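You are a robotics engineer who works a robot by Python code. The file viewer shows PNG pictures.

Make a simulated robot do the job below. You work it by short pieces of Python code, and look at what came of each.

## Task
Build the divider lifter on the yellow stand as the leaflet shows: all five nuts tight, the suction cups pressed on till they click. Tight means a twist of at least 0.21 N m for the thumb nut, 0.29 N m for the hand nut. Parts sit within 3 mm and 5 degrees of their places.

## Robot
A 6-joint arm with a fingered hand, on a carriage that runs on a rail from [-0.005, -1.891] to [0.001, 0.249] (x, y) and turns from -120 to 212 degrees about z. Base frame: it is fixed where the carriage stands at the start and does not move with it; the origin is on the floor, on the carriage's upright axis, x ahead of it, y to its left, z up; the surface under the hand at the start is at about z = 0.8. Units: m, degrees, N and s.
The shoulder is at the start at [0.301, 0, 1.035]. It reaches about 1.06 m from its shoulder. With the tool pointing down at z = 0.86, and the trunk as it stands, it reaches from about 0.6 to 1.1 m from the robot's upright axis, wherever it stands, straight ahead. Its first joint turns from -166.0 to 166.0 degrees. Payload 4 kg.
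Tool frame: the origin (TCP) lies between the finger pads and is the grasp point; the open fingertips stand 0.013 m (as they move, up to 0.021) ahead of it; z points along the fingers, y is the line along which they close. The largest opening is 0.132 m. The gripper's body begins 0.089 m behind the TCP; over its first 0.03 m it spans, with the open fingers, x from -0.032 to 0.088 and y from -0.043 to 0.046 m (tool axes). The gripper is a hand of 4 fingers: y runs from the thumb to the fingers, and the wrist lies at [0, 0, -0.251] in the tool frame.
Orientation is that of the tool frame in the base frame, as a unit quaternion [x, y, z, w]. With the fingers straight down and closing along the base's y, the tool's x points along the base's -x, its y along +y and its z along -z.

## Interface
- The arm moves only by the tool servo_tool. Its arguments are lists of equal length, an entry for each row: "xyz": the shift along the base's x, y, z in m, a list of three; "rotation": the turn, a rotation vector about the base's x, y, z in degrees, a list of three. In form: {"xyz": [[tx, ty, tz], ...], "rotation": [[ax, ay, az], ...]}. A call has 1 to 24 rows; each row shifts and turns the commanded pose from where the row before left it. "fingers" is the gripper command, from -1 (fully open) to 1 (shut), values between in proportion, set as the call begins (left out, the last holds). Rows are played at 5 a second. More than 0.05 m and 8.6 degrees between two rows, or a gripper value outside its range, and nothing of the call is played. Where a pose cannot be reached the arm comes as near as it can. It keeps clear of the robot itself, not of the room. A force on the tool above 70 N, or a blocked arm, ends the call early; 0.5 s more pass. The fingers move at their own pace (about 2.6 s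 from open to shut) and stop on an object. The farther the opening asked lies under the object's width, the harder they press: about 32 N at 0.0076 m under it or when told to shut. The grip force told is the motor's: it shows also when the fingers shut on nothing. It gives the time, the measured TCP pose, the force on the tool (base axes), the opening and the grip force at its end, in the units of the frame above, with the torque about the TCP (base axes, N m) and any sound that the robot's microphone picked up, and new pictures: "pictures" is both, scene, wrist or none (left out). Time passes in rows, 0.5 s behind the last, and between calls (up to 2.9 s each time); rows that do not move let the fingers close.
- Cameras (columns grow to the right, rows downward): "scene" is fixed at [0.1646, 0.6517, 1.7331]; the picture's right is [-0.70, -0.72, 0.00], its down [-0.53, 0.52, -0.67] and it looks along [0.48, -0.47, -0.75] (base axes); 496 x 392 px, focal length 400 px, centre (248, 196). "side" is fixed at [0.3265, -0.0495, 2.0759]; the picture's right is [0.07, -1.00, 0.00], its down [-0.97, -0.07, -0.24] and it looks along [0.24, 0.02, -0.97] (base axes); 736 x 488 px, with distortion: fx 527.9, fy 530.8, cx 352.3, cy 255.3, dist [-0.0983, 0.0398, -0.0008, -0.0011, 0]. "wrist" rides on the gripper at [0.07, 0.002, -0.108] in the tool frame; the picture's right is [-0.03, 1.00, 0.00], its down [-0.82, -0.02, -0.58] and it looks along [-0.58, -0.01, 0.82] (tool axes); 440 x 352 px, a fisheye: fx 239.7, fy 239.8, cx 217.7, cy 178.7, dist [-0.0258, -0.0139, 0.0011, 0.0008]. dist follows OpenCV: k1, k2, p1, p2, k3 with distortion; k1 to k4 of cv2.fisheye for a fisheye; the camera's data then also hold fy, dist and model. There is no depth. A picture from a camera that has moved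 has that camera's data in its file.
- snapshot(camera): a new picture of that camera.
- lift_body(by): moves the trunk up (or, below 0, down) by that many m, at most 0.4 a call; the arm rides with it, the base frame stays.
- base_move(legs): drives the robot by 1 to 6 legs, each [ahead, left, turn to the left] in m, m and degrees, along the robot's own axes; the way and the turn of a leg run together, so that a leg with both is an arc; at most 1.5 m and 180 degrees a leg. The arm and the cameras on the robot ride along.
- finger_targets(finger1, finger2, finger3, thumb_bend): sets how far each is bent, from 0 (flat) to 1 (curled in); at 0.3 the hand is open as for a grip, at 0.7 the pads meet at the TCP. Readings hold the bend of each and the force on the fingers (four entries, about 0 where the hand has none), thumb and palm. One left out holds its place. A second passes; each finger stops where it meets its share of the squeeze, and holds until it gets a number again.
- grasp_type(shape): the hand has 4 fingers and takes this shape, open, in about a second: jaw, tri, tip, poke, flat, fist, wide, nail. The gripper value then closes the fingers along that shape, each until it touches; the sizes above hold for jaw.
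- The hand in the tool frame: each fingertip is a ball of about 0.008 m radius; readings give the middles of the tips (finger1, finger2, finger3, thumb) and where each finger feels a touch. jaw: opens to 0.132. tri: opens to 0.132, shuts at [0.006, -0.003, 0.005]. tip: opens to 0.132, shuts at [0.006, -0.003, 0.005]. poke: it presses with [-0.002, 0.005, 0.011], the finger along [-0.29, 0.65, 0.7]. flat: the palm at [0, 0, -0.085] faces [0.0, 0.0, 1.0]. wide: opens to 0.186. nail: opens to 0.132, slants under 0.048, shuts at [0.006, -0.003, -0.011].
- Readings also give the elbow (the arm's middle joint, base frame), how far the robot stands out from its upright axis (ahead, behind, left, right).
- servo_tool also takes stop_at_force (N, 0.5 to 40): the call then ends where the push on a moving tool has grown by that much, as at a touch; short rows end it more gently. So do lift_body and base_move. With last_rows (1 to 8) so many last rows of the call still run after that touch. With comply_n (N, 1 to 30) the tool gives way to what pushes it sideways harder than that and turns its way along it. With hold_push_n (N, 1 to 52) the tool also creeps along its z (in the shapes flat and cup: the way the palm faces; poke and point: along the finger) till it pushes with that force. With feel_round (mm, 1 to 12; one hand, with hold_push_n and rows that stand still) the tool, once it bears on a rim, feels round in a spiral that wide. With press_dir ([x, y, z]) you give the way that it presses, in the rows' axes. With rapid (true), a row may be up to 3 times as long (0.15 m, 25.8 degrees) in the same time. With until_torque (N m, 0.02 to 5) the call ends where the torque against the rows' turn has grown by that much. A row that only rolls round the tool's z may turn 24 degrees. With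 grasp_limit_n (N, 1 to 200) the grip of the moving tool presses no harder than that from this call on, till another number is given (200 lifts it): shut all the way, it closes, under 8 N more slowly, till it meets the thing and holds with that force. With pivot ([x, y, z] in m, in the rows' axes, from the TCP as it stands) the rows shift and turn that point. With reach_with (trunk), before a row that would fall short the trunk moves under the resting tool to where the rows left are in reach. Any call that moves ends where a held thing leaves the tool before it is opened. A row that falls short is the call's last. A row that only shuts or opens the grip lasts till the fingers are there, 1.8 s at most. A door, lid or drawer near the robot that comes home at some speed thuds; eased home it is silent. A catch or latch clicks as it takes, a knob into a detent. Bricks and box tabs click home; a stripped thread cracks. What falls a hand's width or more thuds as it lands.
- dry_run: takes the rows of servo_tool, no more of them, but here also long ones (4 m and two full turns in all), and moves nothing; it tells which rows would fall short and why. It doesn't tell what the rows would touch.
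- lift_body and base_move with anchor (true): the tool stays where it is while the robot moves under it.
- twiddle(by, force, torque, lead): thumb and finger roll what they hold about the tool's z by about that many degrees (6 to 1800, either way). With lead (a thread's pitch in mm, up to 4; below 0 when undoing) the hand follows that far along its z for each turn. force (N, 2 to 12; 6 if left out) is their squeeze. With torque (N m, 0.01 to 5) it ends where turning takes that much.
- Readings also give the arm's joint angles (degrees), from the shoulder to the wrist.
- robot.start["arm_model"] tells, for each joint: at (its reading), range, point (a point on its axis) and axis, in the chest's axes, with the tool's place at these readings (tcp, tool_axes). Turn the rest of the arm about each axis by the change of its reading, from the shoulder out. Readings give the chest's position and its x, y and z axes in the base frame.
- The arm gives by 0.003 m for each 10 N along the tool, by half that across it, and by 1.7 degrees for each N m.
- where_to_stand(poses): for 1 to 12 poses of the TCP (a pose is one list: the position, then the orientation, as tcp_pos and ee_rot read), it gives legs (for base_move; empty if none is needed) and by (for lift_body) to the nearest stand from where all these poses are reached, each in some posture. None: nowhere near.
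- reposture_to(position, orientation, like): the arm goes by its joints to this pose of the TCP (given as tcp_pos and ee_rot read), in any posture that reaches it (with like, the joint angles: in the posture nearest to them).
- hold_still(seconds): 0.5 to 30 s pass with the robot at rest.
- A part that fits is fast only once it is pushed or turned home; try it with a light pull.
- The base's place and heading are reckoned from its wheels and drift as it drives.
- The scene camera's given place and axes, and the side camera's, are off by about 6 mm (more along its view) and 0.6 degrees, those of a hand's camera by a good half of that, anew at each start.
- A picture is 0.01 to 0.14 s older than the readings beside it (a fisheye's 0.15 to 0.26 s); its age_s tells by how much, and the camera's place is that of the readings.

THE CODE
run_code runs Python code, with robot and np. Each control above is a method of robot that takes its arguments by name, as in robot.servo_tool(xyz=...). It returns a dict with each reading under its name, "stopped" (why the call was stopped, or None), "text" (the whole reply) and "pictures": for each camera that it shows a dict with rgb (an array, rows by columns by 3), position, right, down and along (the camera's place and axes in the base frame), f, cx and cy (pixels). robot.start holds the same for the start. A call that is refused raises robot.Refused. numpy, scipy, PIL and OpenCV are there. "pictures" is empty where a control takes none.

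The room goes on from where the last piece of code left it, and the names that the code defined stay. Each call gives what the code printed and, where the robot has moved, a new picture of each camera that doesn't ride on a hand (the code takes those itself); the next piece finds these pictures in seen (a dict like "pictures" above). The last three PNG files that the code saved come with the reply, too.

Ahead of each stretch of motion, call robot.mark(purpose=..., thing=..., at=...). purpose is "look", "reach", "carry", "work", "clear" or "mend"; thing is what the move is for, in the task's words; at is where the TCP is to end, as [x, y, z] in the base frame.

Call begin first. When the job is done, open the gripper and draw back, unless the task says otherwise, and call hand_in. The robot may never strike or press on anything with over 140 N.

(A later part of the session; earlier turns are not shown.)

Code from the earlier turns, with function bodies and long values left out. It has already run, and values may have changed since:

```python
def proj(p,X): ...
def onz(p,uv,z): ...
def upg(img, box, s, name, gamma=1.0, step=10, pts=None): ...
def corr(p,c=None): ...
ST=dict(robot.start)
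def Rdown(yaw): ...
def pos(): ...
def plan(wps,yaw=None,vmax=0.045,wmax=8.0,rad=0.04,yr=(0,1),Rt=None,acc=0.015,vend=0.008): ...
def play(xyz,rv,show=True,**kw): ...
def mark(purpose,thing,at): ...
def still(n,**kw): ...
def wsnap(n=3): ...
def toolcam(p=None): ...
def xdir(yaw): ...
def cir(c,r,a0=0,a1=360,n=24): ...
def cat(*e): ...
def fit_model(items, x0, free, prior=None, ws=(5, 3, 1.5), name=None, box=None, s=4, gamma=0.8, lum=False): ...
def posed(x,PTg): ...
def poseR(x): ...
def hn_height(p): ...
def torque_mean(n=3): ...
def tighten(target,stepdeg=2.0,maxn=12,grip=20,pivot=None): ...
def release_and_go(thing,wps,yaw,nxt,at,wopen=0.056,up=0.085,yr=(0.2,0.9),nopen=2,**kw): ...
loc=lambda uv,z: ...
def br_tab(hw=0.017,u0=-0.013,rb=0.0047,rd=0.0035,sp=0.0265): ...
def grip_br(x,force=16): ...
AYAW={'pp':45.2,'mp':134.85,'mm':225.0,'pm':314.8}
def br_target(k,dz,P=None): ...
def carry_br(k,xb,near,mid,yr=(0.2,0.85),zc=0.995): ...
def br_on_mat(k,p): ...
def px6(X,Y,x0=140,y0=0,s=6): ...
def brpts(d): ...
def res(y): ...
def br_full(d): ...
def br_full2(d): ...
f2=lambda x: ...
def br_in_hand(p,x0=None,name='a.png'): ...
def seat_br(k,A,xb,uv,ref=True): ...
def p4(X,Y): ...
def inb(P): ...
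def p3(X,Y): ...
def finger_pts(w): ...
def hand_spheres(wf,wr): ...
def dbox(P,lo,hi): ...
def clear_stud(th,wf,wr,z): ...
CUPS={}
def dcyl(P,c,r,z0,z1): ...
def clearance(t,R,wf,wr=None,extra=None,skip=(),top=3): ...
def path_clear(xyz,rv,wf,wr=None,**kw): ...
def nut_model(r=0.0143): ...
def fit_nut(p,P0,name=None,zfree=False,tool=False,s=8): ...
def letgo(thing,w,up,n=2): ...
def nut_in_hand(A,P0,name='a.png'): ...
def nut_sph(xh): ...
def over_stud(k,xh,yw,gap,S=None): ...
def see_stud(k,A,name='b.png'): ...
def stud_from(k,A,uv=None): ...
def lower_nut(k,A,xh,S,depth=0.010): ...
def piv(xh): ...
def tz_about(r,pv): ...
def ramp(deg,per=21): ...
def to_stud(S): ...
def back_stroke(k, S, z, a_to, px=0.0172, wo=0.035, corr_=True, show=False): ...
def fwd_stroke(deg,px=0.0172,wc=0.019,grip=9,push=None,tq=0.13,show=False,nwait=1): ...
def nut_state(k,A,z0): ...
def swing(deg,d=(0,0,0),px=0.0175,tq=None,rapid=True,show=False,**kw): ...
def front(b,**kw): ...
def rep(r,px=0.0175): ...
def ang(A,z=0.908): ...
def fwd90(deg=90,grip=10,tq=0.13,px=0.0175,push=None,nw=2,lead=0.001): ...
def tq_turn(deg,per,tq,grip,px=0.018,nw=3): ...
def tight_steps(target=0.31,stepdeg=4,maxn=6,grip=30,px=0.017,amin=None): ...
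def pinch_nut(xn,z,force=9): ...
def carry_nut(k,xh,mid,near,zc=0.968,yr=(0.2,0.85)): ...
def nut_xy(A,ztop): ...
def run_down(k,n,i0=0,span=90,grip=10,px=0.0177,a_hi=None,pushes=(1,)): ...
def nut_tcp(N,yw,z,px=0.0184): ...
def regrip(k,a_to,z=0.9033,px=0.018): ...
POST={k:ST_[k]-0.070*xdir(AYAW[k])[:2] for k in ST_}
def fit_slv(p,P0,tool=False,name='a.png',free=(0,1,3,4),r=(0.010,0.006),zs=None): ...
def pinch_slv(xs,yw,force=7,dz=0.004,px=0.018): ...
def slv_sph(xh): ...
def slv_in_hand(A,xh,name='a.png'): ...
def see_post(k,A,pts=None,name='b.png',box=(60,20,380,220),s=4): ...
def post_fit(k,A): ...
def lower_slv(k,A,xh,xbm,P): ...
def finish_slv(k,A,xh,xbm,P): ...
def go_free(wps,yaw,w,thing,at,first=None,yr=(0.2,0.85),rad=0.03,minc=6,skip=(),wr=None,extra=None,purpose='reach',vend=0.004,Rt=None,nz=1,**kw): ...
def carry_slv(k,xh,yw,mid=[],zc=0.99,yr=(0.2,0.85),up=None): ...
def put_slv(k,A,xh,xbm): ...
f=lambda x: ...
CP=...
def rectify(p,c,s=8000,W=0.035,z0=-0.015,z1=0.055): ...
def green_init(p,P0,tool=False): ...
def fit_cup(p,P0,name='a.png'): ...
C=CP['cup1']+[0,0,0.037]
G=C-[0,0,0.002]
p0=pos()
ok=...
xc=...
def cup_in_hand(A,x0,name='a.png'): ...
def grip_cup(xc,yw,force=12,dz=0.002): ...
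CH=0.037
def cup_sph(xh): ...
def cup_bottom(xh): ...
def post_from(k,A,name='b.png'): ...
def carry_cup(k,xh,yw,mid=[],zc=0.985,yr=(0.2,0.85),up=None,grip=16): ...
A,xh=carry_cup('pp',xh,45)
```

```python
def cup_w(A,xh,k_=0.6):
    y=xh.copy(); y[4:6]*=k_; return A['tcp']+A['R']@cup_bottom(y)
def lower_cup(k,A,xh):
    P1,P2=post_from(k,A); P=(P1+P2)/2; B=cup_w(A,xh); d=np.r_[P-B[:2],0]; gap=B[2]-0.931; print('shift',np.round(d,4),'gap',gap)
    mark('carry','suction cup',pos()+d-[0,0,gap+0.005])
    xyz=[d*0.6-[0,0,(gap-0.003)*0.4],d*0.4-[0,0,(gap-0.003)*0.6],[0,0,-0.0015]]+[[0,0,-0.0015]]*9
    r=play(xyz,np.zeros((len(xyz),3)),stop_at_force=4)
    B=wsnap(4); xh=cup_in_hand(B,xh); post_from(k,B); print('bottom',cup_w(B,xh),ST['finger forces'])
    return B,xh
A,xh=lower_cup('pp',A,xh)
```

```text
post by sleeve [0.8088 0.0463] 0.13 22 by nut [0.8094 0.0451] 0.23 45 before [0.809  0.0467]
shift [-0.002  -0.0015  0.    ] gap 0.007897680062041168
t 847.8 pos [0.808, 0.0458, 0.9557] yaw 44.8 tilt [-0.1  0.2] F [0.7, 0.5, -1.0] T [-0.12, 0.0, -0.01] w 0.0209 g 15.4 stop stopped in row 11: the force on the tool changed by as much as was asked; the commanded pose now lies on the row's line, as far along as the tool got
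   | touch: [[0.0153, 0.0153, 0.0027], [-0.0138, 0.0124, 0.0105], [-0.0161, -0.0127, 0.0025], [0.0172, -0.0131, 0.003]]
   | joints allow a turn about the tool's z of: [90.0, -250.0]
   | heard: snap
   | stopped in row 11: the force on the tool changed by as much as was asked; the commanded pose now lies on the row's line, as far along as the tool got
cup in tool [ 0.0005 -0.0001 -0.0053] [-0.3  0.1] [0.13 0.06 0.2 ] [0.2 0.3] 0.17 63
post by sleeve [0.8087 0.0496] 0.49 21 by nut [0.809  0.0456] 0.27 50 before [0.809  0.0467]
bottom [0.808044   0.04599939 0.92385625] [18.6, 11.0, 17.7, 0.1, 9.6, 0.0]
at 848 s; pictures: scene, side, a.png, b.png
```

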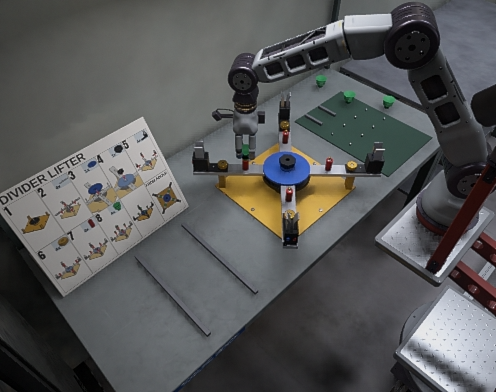

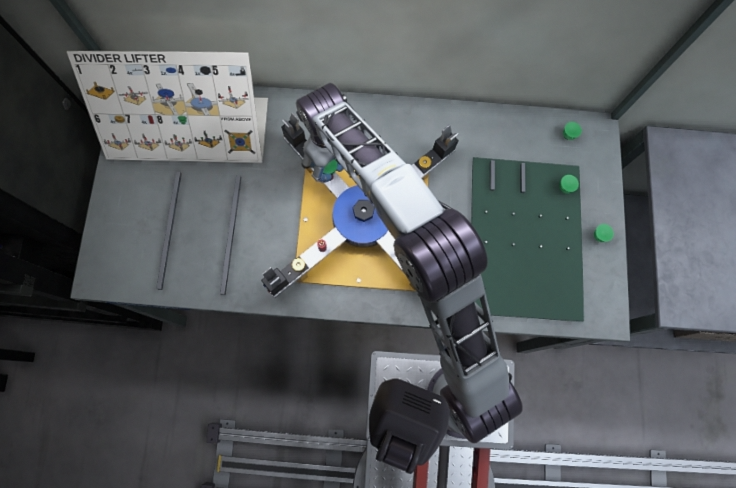

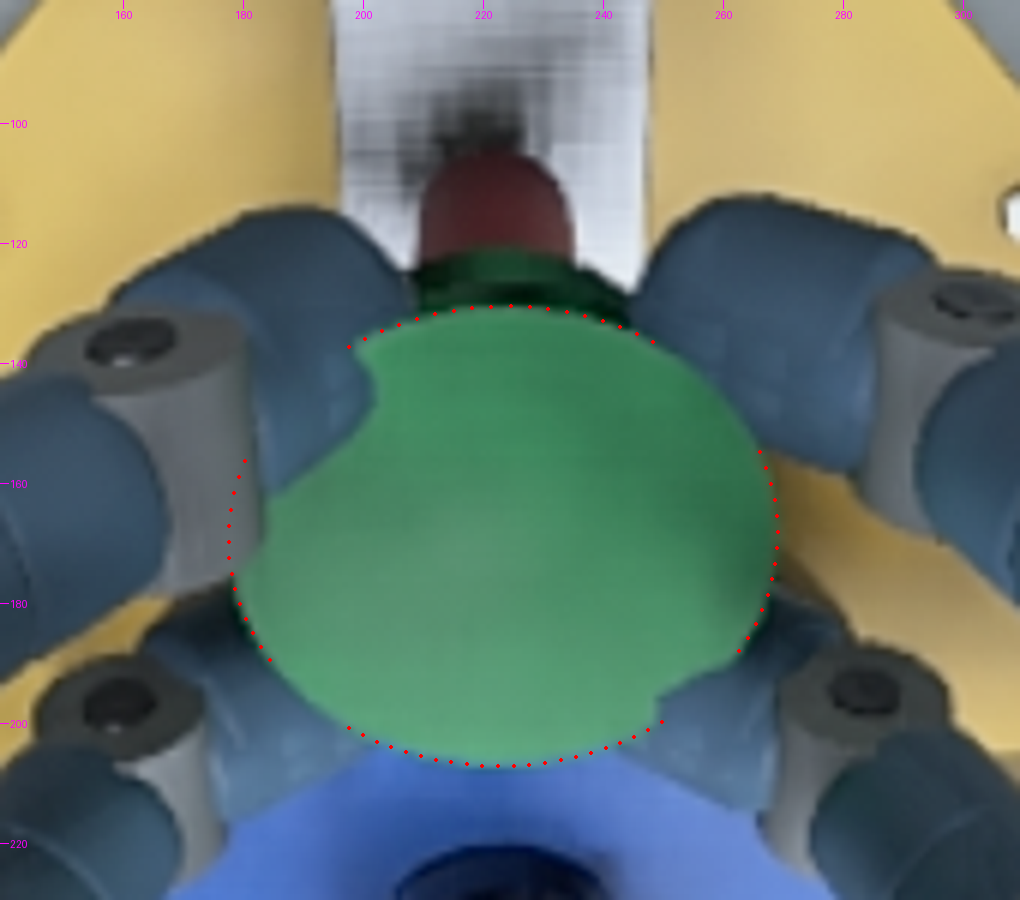

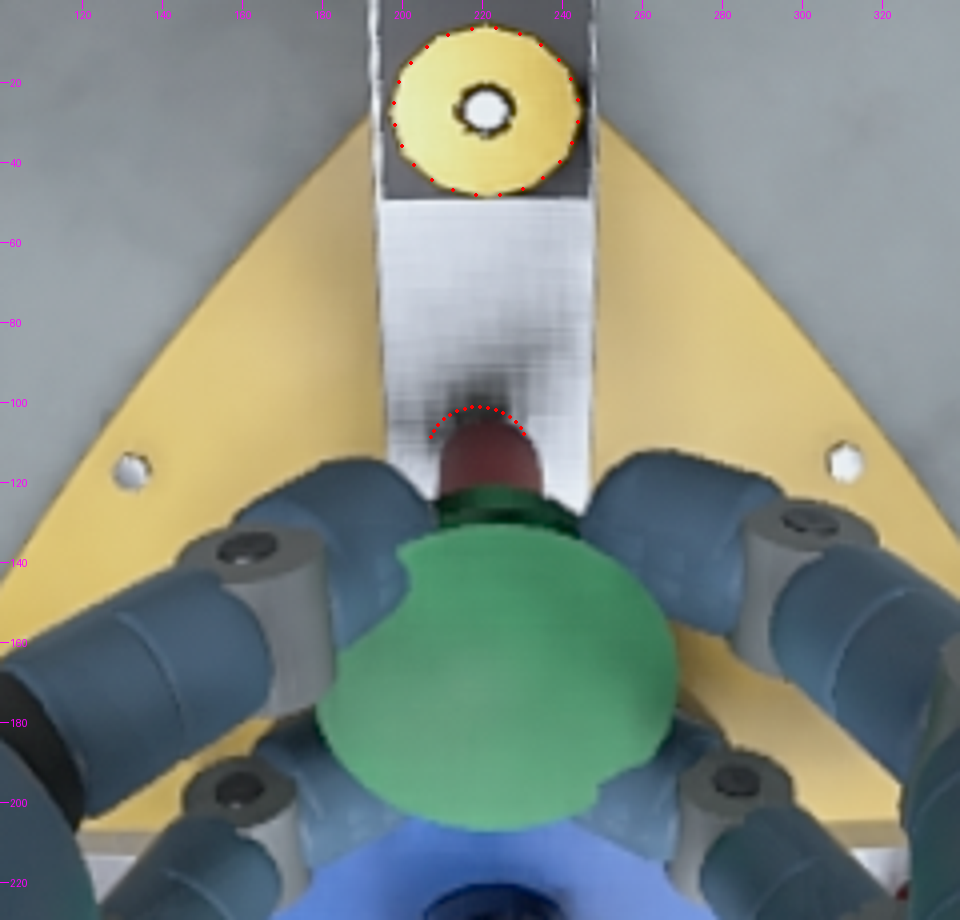

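```python
mark('work','suction cup',pos()-[0,0,0.001])
r=still(4,hold_push_n=8); z1=pos()[2]
r=play([[0,0,0.0012]]*5+[[0,0,0]],np.zeros((6,3))); print(ST['finger forces'])
A=wsnap(4); xh=cup_in_hand(A,xh); print('top',A['tcp']+A['R']@xh[:3])
```

```text
t 849.1 pos [0.8066, 0.0461, 0.9534] yaw 44.9 tilt [-0.1  0.2] F [2.3, -2.6, 6.1] T [-0.08, 0.0, -0.02] w 0.021 g 16.2 stop None
   | mean force: [0.73, -0.88, 6.26]
   | touch: [[0.015, 0.0142, 0.003], [-0.0138, 0.0116, 0.0101], [-0.0151, -0.0133, 0.0035], [0.017, -0.0124, 0.0033]]
   | joints allow a turn about the tool's z of: [90.0, -250.0]
t 850.8 pos [0.8088, 0.0465, 0.9539] yaw 44.8 tilt [-0.2  0.3] F [2.1, -1.9, -4.8] T [-0.08, -0.03, -0.04] w 0.0202 g 15.8 stop None
   | touch: [[0.0143, 0.0154, 0.0025], [-0.014, 0.0132, 0.0102], [-0.0149, -0.0132, 0.0034], [0.0168, -0.0133, 0.0037]]
   | joints allow a turn about the tool's z of: [90.0, -250.0]
[19.6, 12.4, 18.2, 0.1, 10.7, 0.0]
cup in tool [ 0.0005  0.0002 -0.0058] [-0.2 -0.3] [0.12 0.05 0.19] [0.2 0.3] 0.1 62
top [0.80869836 0.04621447 0.96023757]
at 851 s; pictures: scene, side, a.png
```

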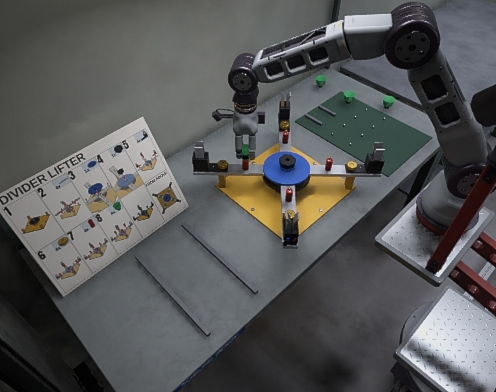

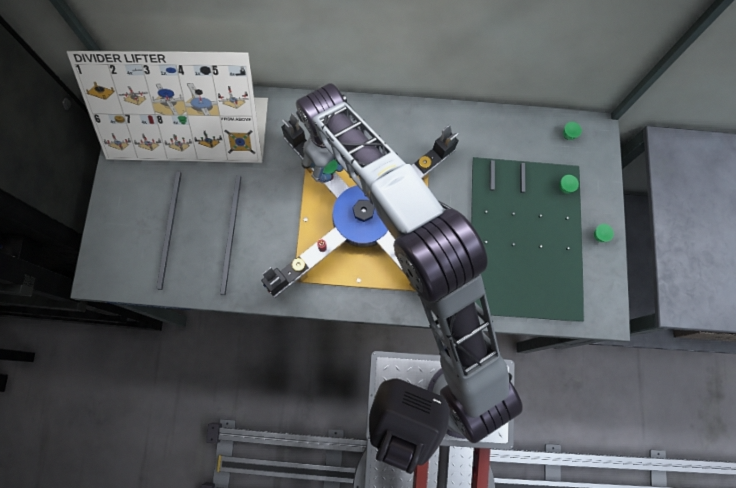

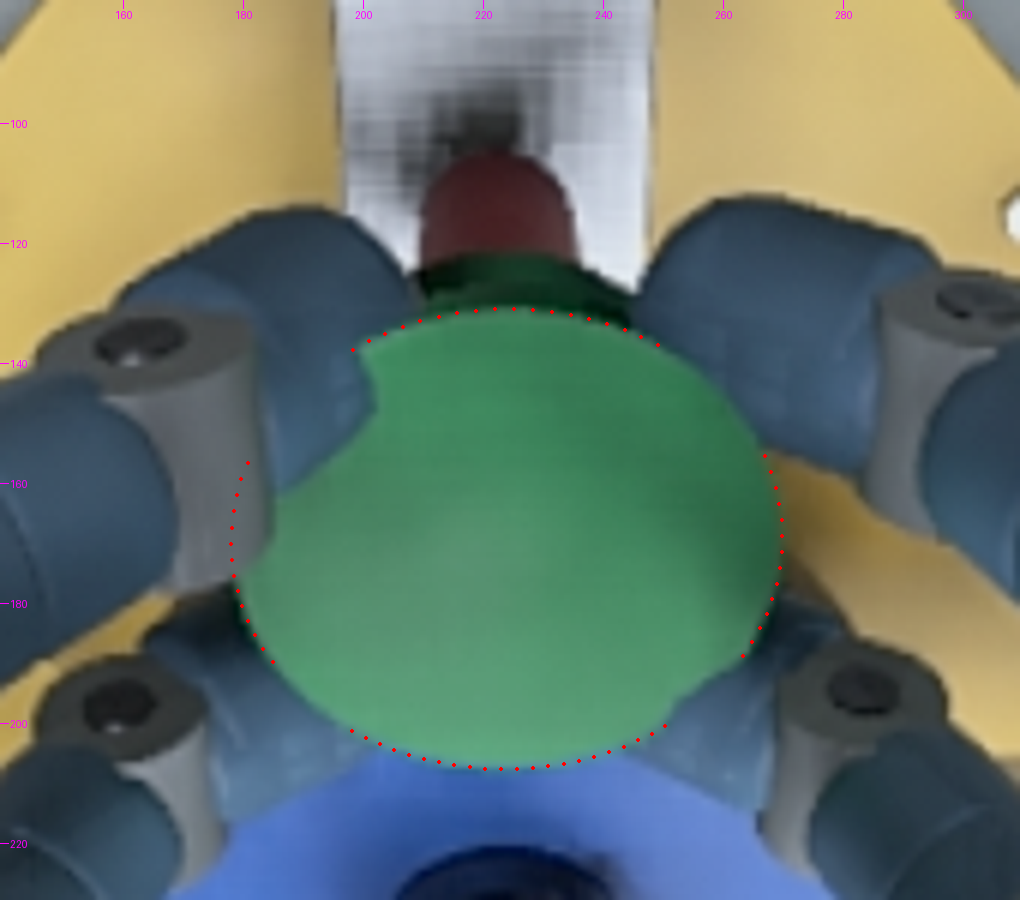

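```python
CUPS['pp']=1; CH=0.0385
C=CP['cup3']+[0,0,0.0378]; G=C-[0,0,0.002]; p0=pos()
ok=go_free([[p0[0],p0[1],0.998],[0.80,-0.25,0.99],[G[0],G[1]+0.03,0.93],G+[0,0,0.034]],25,0.05,'suction cup',G,first=letgo('suction cup',0.05,0.045),yr=(0.2,0.8),skip=('cuppp',),minc=6,rad=0.03,nz=2)
if ok:
    A=wsnap(4); xc=fit_cup(A,C)
```

```text
every row is in reach 19 [('postpp', (32.8, 0)), ('jawpm', (39.6, 7)), ('postpm', (51.5, 6)), ('hn', (65.7, 3))]
t 853.0 pos [0.8087, 0.0466, 0.9539] yaw 44.9 tilt [-0.1  0.5] F [0.3, 0.1, -0.5] T [0.01, 0.0, 0.01] w 0.0501 g 0.1 stop None
   | mean force: [0.18, -0.22, -0.28]
   | joints allow a turn about the tool's z of: [90.0, -250.0]
[0.0, 0.1, 0.0, 0.0, 0.1, 0.0]
t 857.3 pos [0.8566, -0.5626, 0.8766] yaw 25.1 tilt [ 0.1 -0.1] F [1.0, -0.4, -0.5] T [-0.01, 0.0, 0.0] w 0.0501 g 0.1 stop None
   | mean force: [0.44, -0.1, 0.23]
   | joints allow a turn about the tool's z of: [130.0, -210.0]
cup [ 0.8573 -0.5597  0.8443  0.0228] 0.1 60
at 857 s; pictures: scene, side, a.png
```

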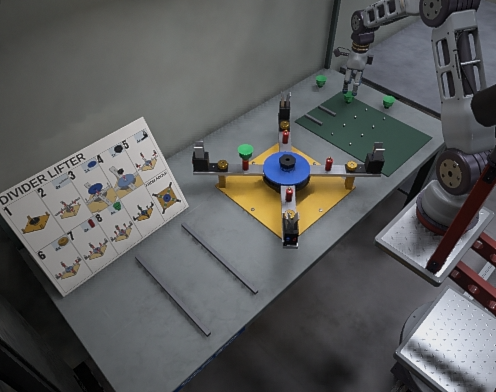

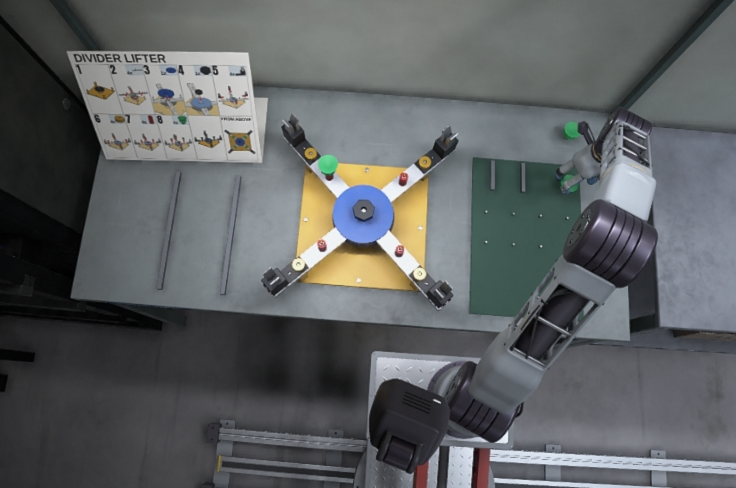

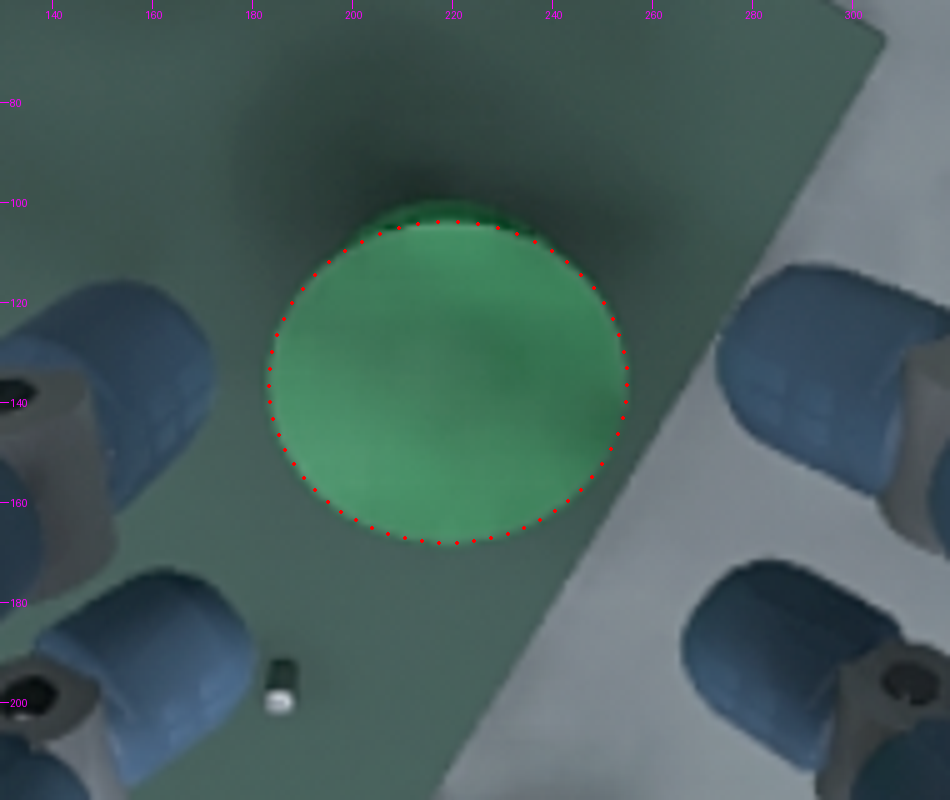

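```python
A,xh=grip_cup(xc,22,force=16,dz=0.0025)
if min(ST['finger forces'][i] for i in (0,1,2,4))>2.5:
    A,xh=carry_cup('pm',xh,-12,mid=[[0.81,-0.27,0.985]],up=0.93)
```

```text
[(232.9, 'armpm'), (243.1, 'blockpm'), (250.1, 'jawpm')]
t 858.5 pos [0.8545, -0.5589, 0.8426] yaw 22.0 tilt [0.1 0. ] F [0.2, 0.0, -0.4] T [0.0, 0.01, -0.01] w 0.0501 g 0.0 stop None
   | joints allow a turn about the tool's z of: [130.0, -210.0]
t 860.5 pos [0.8545, -0.5589, 0.8426] yaw 22.0 tilt [0.1 0. ] F [0.7, 0.1, 0.3] T [-0.01, -0.01, 0.01] w 0.0216 g 16.3 stop None
   | mean force: [0.01, 0.04, 0.19]
   | touch: [[0.0157, 0.0143, 0.0033], [-0.0149, 0.0133, 0.0073], [-0.015, -0.0149, 0.004], [0.018, -0.0123, 0.0019]]
   | joints allow a turn about the tool's z of: [130.0, -210.0]
[[0.0188, 0.0184, 0.0036], [-0.0183, 0.0152, 0.0038], [-0.0182, -0.0175, 0.0037], [0.0183, -0.0137, 0.0039]] [16.0, 12.1, 14.9, 0.0, 9.2, 0.0]
cup in tool [-0.0026  0.0025  0.0008] [-7.8 10.5] [0.25 0.08 0.42] [0.6 0.6] 0.23 43
every row is in reach 15 [('postpm', (9.4, 14)), ('jawpm', (45.7, 9)), ('blockpm', (207.2, 3)), ('armpm', (238.4, 0))]
t 864.6 pos [0.8163, -0.1377, 0.9773] yaw -11.9 tilt [0.1 0.2] F [-0.4, 0.4, -0.1] T [0.05, 0.03, -0.04] w 0.0215 g 16.1 stop None
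   | mean force: [0.04, -0.03, -0.26]
   | touch: [[0.015, 0.0143, 0.0028], [-0.0153, 0.0132, 0.0059], [-0.0154, -0.0149, 0.0032], [0.017, -0.0127, 0.0031]]
   | joints allow a turn about the tool's z of: [50.0, -290.0]
[17.3, 11.6, 17.3, 0.1, 10.8, 0.0]
cup in tool [-0.0004 -0.0006 -0.0045] [0.  0.6] [0.14 0.06 0.21] [0.2 0.4] 0.11 59
post by sleeve [ 0.8074 -0.1304] 0.09 24 by nut [ 0.8074 -0.131 ] 0.15 47 before [ 0.8076 -0.1318]
bottom [ 0.81547914 -0.13629206  0.94337101]
at 865 s; pictures: scene, side, a.png, b.png
```

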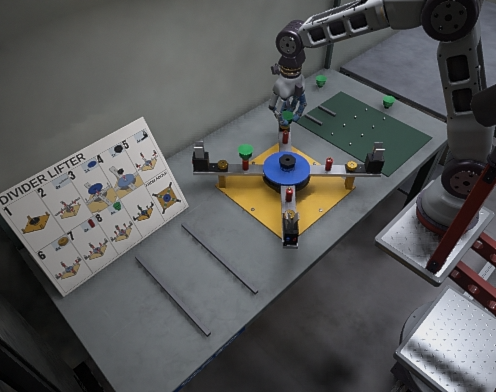

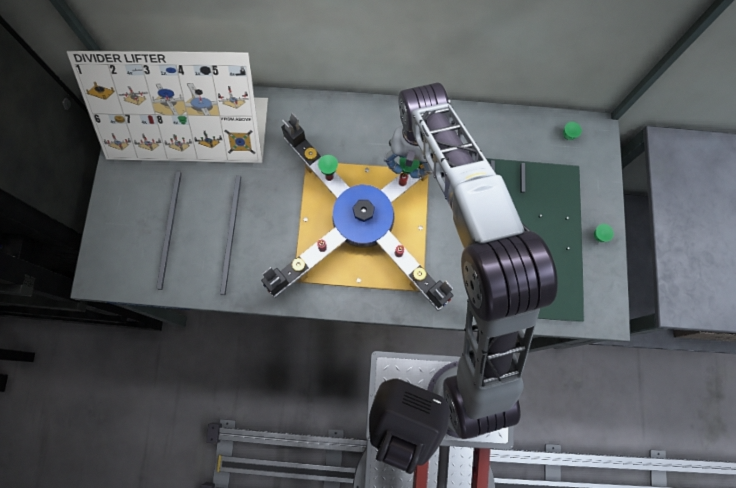

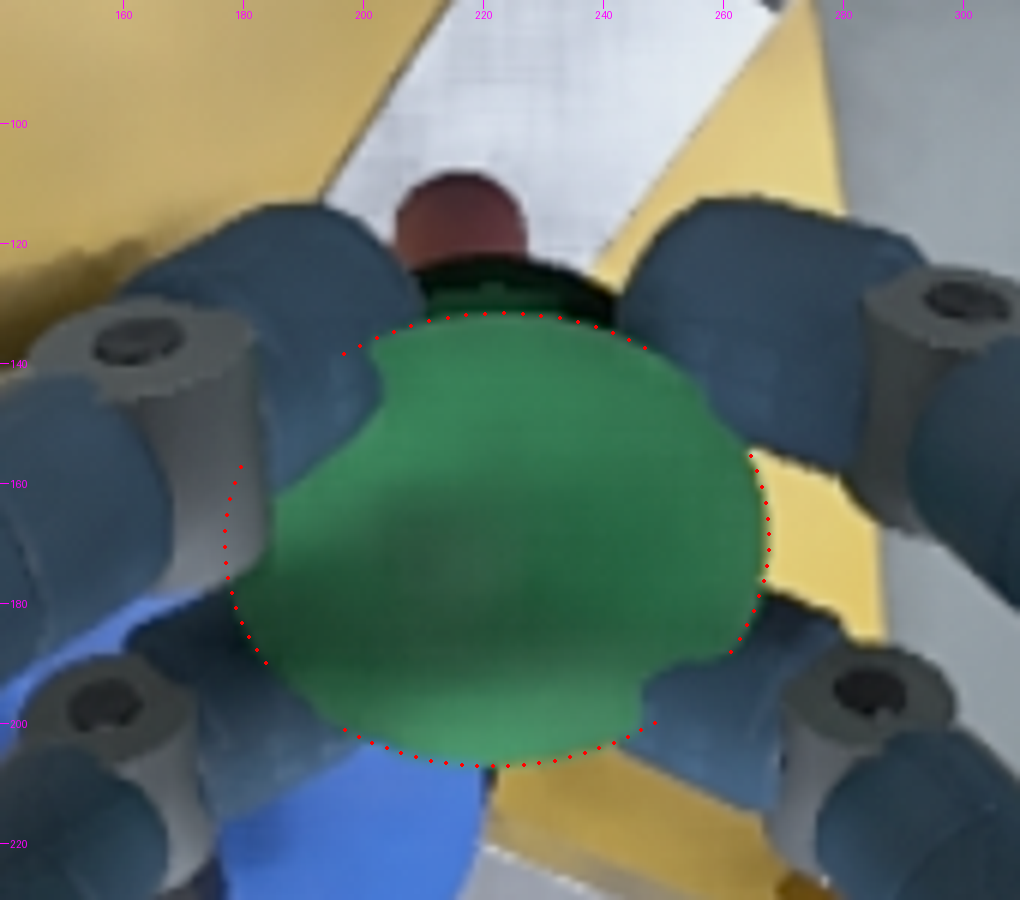

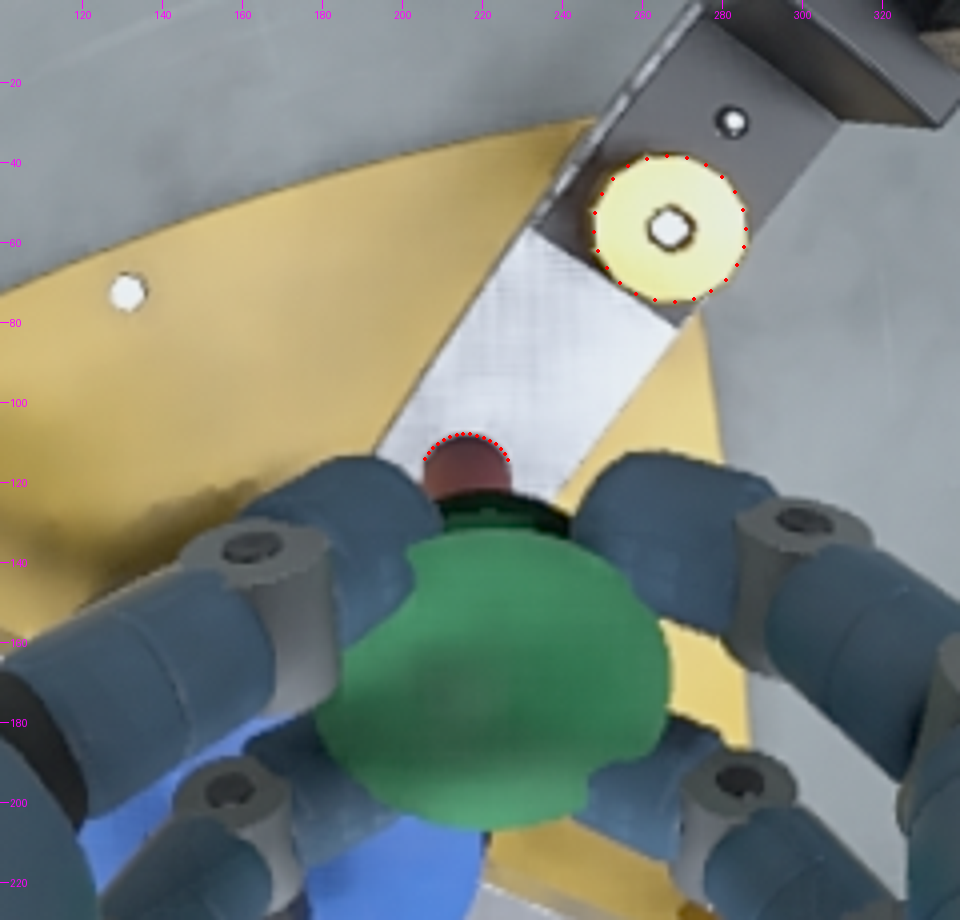

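```python
def lower_cup(k,A,xh,force=6):
    P1,P2=post_from(k,A); P=(P1+P2)/2 if np.linalg.norm(P1-P2)<0.002 else P2; B=cup_w(A,xh); d=np.r_[P-B[:2],0]; gap=B[2]-0.931; print('shift',np.round(d,4),'gap',gap)
    mark('work','suction cup',pos()+d-[0,0,gap+0.010]); g=max(gap-0.004,0)
    xyz=[d*0.4-[0,0,g*0.3],d*0.4-[0,0,g*0.35],d*0.2-[0,0,g*0.35]]+[[0,0,-0.0015]]*12
    r=play(xyz,np.zeros((len(xyz),3)),stop_at_force=force); snapd='snap' in r['text'] or 'click' in r['text']
    B=wsnap(4); xh=cup_in_hand(B,xh); print('top',B['tcp']+B['R']@xh[:3],ST['finger forces'],snapd)
    return B,xh,snapd
A,xh,snapd=lower_cup('pm',A,xh)
```

```text
post by sleeve [ 0.8074 -0.1304] 0.09 24 by nut [ 0.8074 -0.131 ] 0.15 47 before [ 0.8076 -0.1318]
shift [-0.008   0.0057  0.    ] gap 0.012369161010104213
t 868.3 pos [0.8083, -0.1321, 0.9548] yaw -11.9 tilt [0.1 0.1] F [0.4, -0.2, -0.1] T [0.03, 0.01, -0.02] w 0.0214 g 15.4 stop stopped in row 15: the force on the tool changed by as much as was asked; the commanded pose now lies on the row's line, as far along as the tool got
   | touch: [[0.0154, 0.0141, 0.0032], [-0.0154, 0.0124, 0.0067], [-0.0154, -0.0147, 0.0035], [0.0165, -0.0132, 0.0031]]
   | joints allow a turn about the tool's z of: [50.0, -290.0]
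   | heard: snap
   | stopped in row 15: the force on the tool changed by as much as was asked; the commanded pose now lies on the row's line, as far along as the tool got
cup in tool [-0.0002 -0.0008 -0.0049] [-0.1 -0.1] [0.13 0.06 0.21] [0.2 0.4] 0.1 59
top [ 0.80821795 -0.13111291  0.96055217] [17.8, 12.6, 18.1, 0.0, 11.4, 0.0] True
at 868 s; pictures: scene, side, b.png, a.png
```

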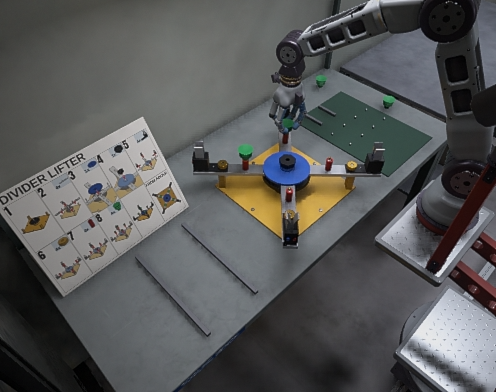

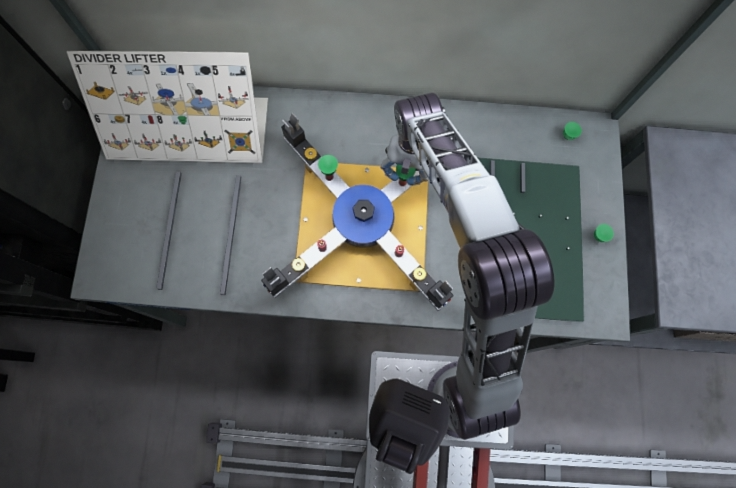

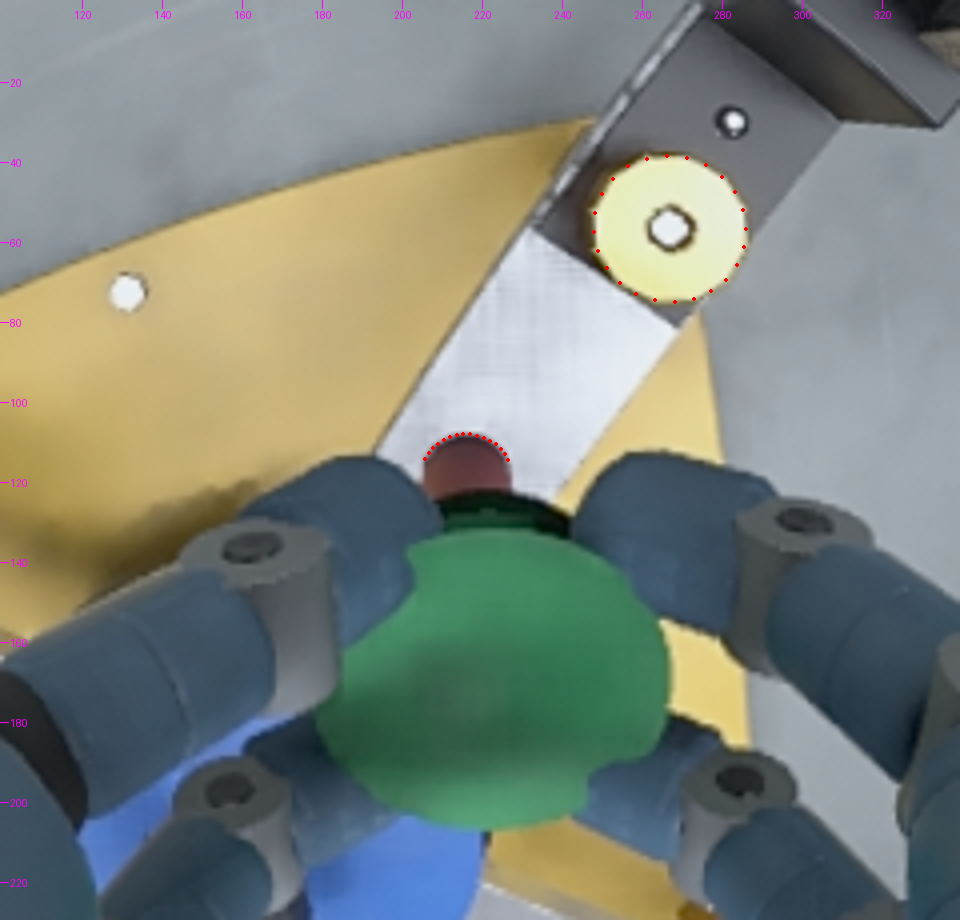

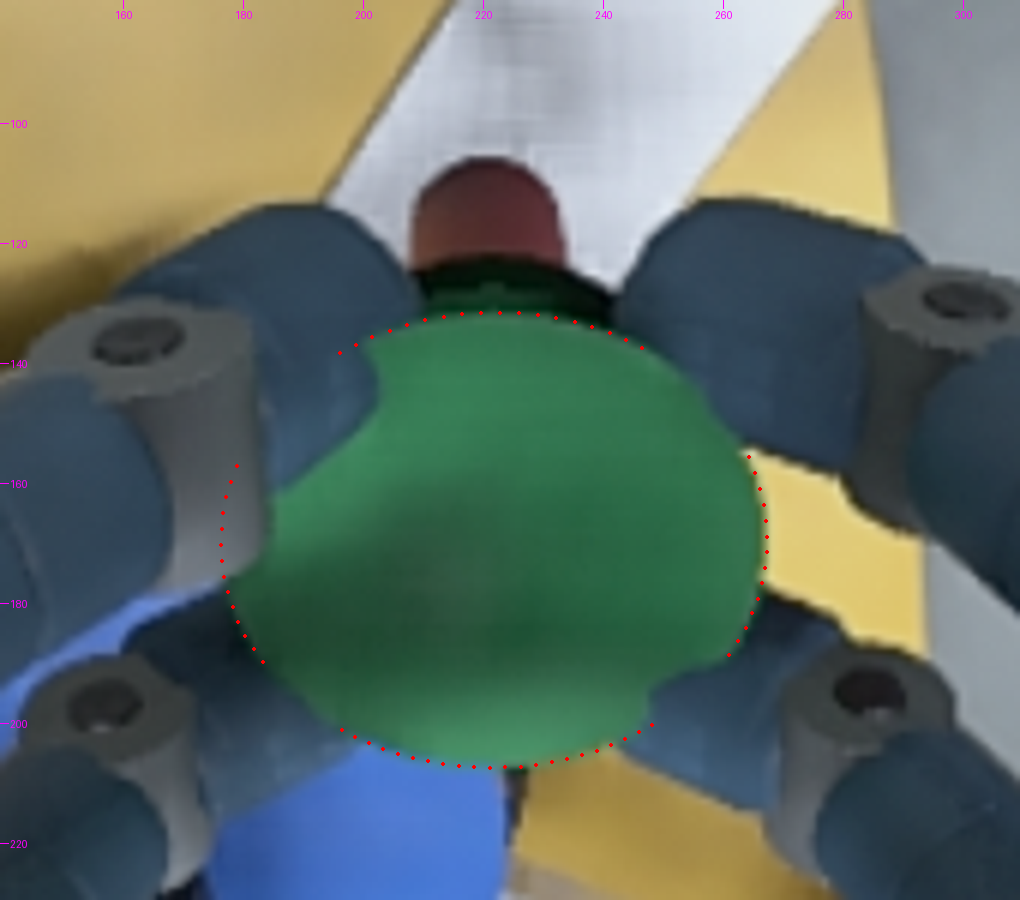

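```python
def pull_check():
    mark('work','suction cup',pos()+[0,0,0.001])
    r=play([[0,0,0.001]]*3+[[0,0,0]],np.zeros((4,3))); return r['wrist_force'][2]<-2.2
held=pull_check()
if held:
    CUPS['pm']=1
    C=CP['cup4']+[0,0,0.0378]; G=C-[0,0,0.002]; p0=pos()
    ok=go_free([[p0[0],p0[1],0.998],[0.785,-0.30,0.985],[G[0]+0.005,G[1]+0.03,0.925],G+[0,0,0.034]],50,0.05,'suction cup',G,first=letgo('suction cup',0.05,0.045),yr=(0.2,0.85),skip=('cuppm',),minc=6,rad=0.03,nz=2)
    if ok:
        A=wsnap(4); xc=fit_cup(A,C)
```

```text
t 869.6 pos [0.8082, -0.1323, 0.9551] yaw -11.9 tilt [0.1 0.2] F [2.3, 2.5, -4.2] T [0.03, -0.01, 0.02] w 0.0211 g 16.3 stop None
   | touch: [[0.0151, 0.0143, 0.003], [-0.0159, 0.0113, 0.0071], [-0.0148, -0.0144, 0.0027], [0.0181, -0.0131, 0.0041]]
   | joints allow a turn about the tool's z of: [50.0, -290.0]
every row is in reach 16 [('postpm', (32.9, 0)), ('jawpm', (66.0, 4)), ('blockpm', (340.3, 14))]
t 871.5 pos [0.8082, -0.1324, 0.9551] yaw -11.9 tilt [0.1 0.2] F [-0.1, -0.3, -0.7] T [-0.02, 0.02, 0.03] w 0.0497 g 0.0 stop None
   | mean force: [0.06, 0.23, 0.0]
   | joints allow a turn about the tool's z of: [50.0, -290.0]
[0.0, 0.0, 0.1, 0.0, 0.0, 0.1]
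t 875.2 pos [0.7358, -0.6493, 0.8714] yaw 49.7 tilt [-0.2 -0.2] F [-0.7, 0.0, 0.4] T [-0.02, 0.02, 0.03] w 0.0496 g 0.0 stop None
   | mean force: [0.25, 0.38, -0.08]
   | joints allow a turn about the tool's z of: [170.0, -170.0]
cup [ 0.7334 -0.6481  0.8383  0.0229] 0.1 60
at 875 s; pictures: scene, side, a.png
```

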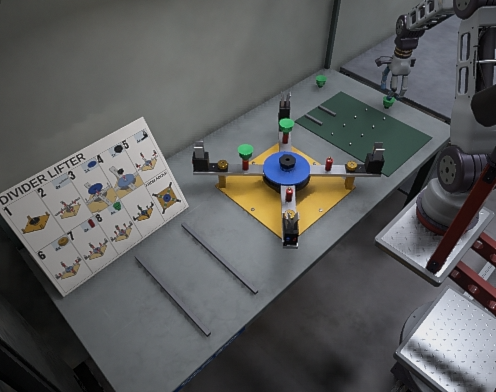

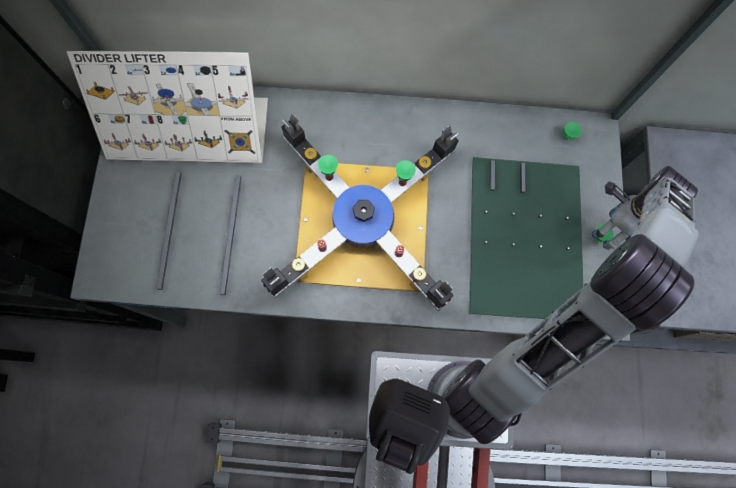

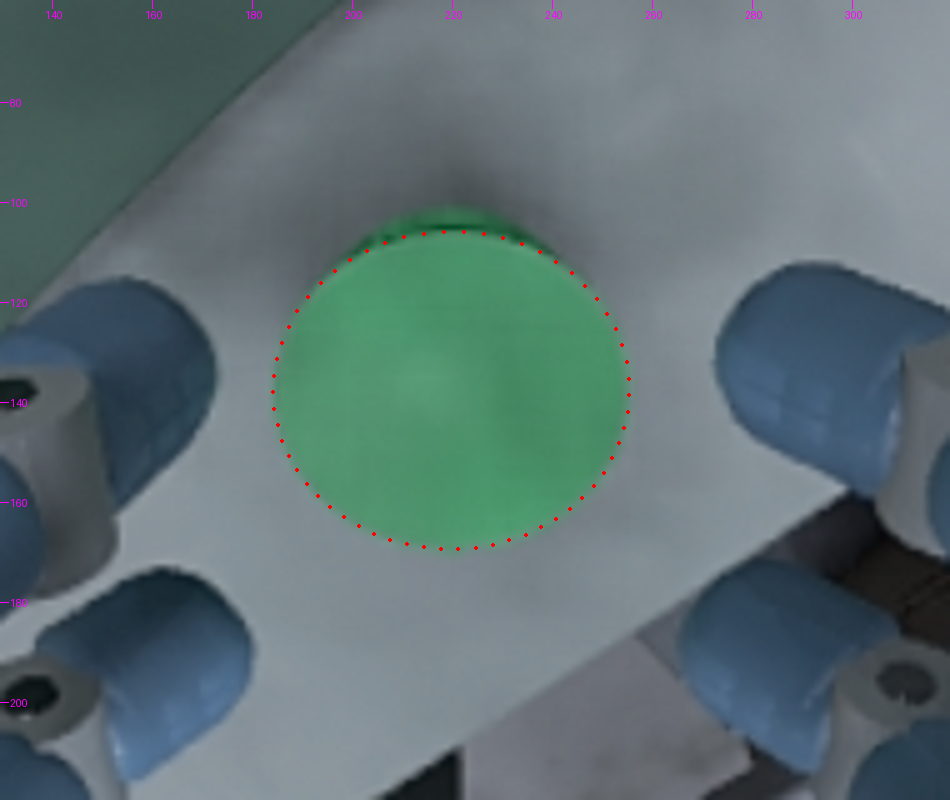

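```python
XC0=np.array([0,-0.0003,-0.0047,0,0,0.0])
A,xh=grip_cup(xc,55,force=16,dz=0.0025)
if min(ST['finger forces'][i] for i in (0,1,2,4))>2.5:
    A,xh=carry_cup('mp',XC0,110,mid=[[0.67,-0.28,0.987]],up=0.93,zc=0.987)
```

```text
[(335.6, 'armpm'), (337.1, 'blockpm'), (341.8, 'jawpm')]
t 876.5 pos [0.7329, -0.6468, 0.8364] yaw 55.1 tilt [0.2 0.2] F [-0.4, 0.1, 0.6] T [-0.02, 0.02, -0.01] w 0.0496 g 0.1 stop None
   | joints allow a turn about the tool's z of: [170.0, -160.0]
t 878.4 pos [0.7329, -0.6468, 0.8364] yaw 55.1 tilt [0.2 0.1] F [-0.6, 0.4, 0.3] T [0.0, 0.01, 0.0] w 0.0221 g 16.5 stop None
   | mean force: [-0.04, 0.01, 0.01]
   | touch: [[0.0151, 0.014, 0.0029], [-0.0147, 0.014, 0.0078], [-0.0154, -0.0142, 0.0042], [0.0172, -0.0121, 0.0023]]
   | joints allow a turn about the tool's z of: [170.0, -160.0]
[[0.0184, 0.0191, 0.0037], [-0.0176, 0.0163, 0.004], [-0.0181, -0.0174, 0.0053], [0.0189, -0.0147, 0.0035]] [17.0, 12.5, 15.5, 0.0, 10.1, 0.1]
cup in tool [-0.0001  0.0004 -0.0039] [ 0.2 -0.1] [0.12 0.05 0.2 ] [0.2 0.3] 0.1 60
every row is in reach 21 [('postmp', (10.0, 20)), ('postmm', (28.4, 14)), ('hn', (56.3, 16)), ('jawmm', (67.6, 12))]
t 883.7 pos [0.6316, 0.0475, 0.9738] yaw 110.0 tilt [-0.2 -0.1] F [0.2, -0.3, 1.1] T [0.0, 0.03, 0.01] w 0.022 g 16.4 stop None
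   | mean force: [-0.19, 0.22, -0.48]
   | touch: [[0.0155, 0.0163, 0.0029], [-0.015, 0.014, 0.0075], [-0.0156, -0.0132, 0.0036], [0.0158, -0.0129, 0.0036]]
   | joints allow a turn about the tool's z of: [140.0, -200.0]
[18.2, 13.7, 19.7, 0.0, 13.7, 0.1]
cup in tool [-0.0003  0.0011 -0.0042] [0.6 0.7] [0.11 0.05 0.18] [0.2 0.3] 0.11 65
post by sleeve [0.6309 0.0469] 0.08 24 by nut [0.6322 0.0477] 0.19 43 before [0.6323 0.0465]
bottom [0.63214361 0.047272   0.93947606]
at 884 s; pictures: scene, side, a.png, b.png
```

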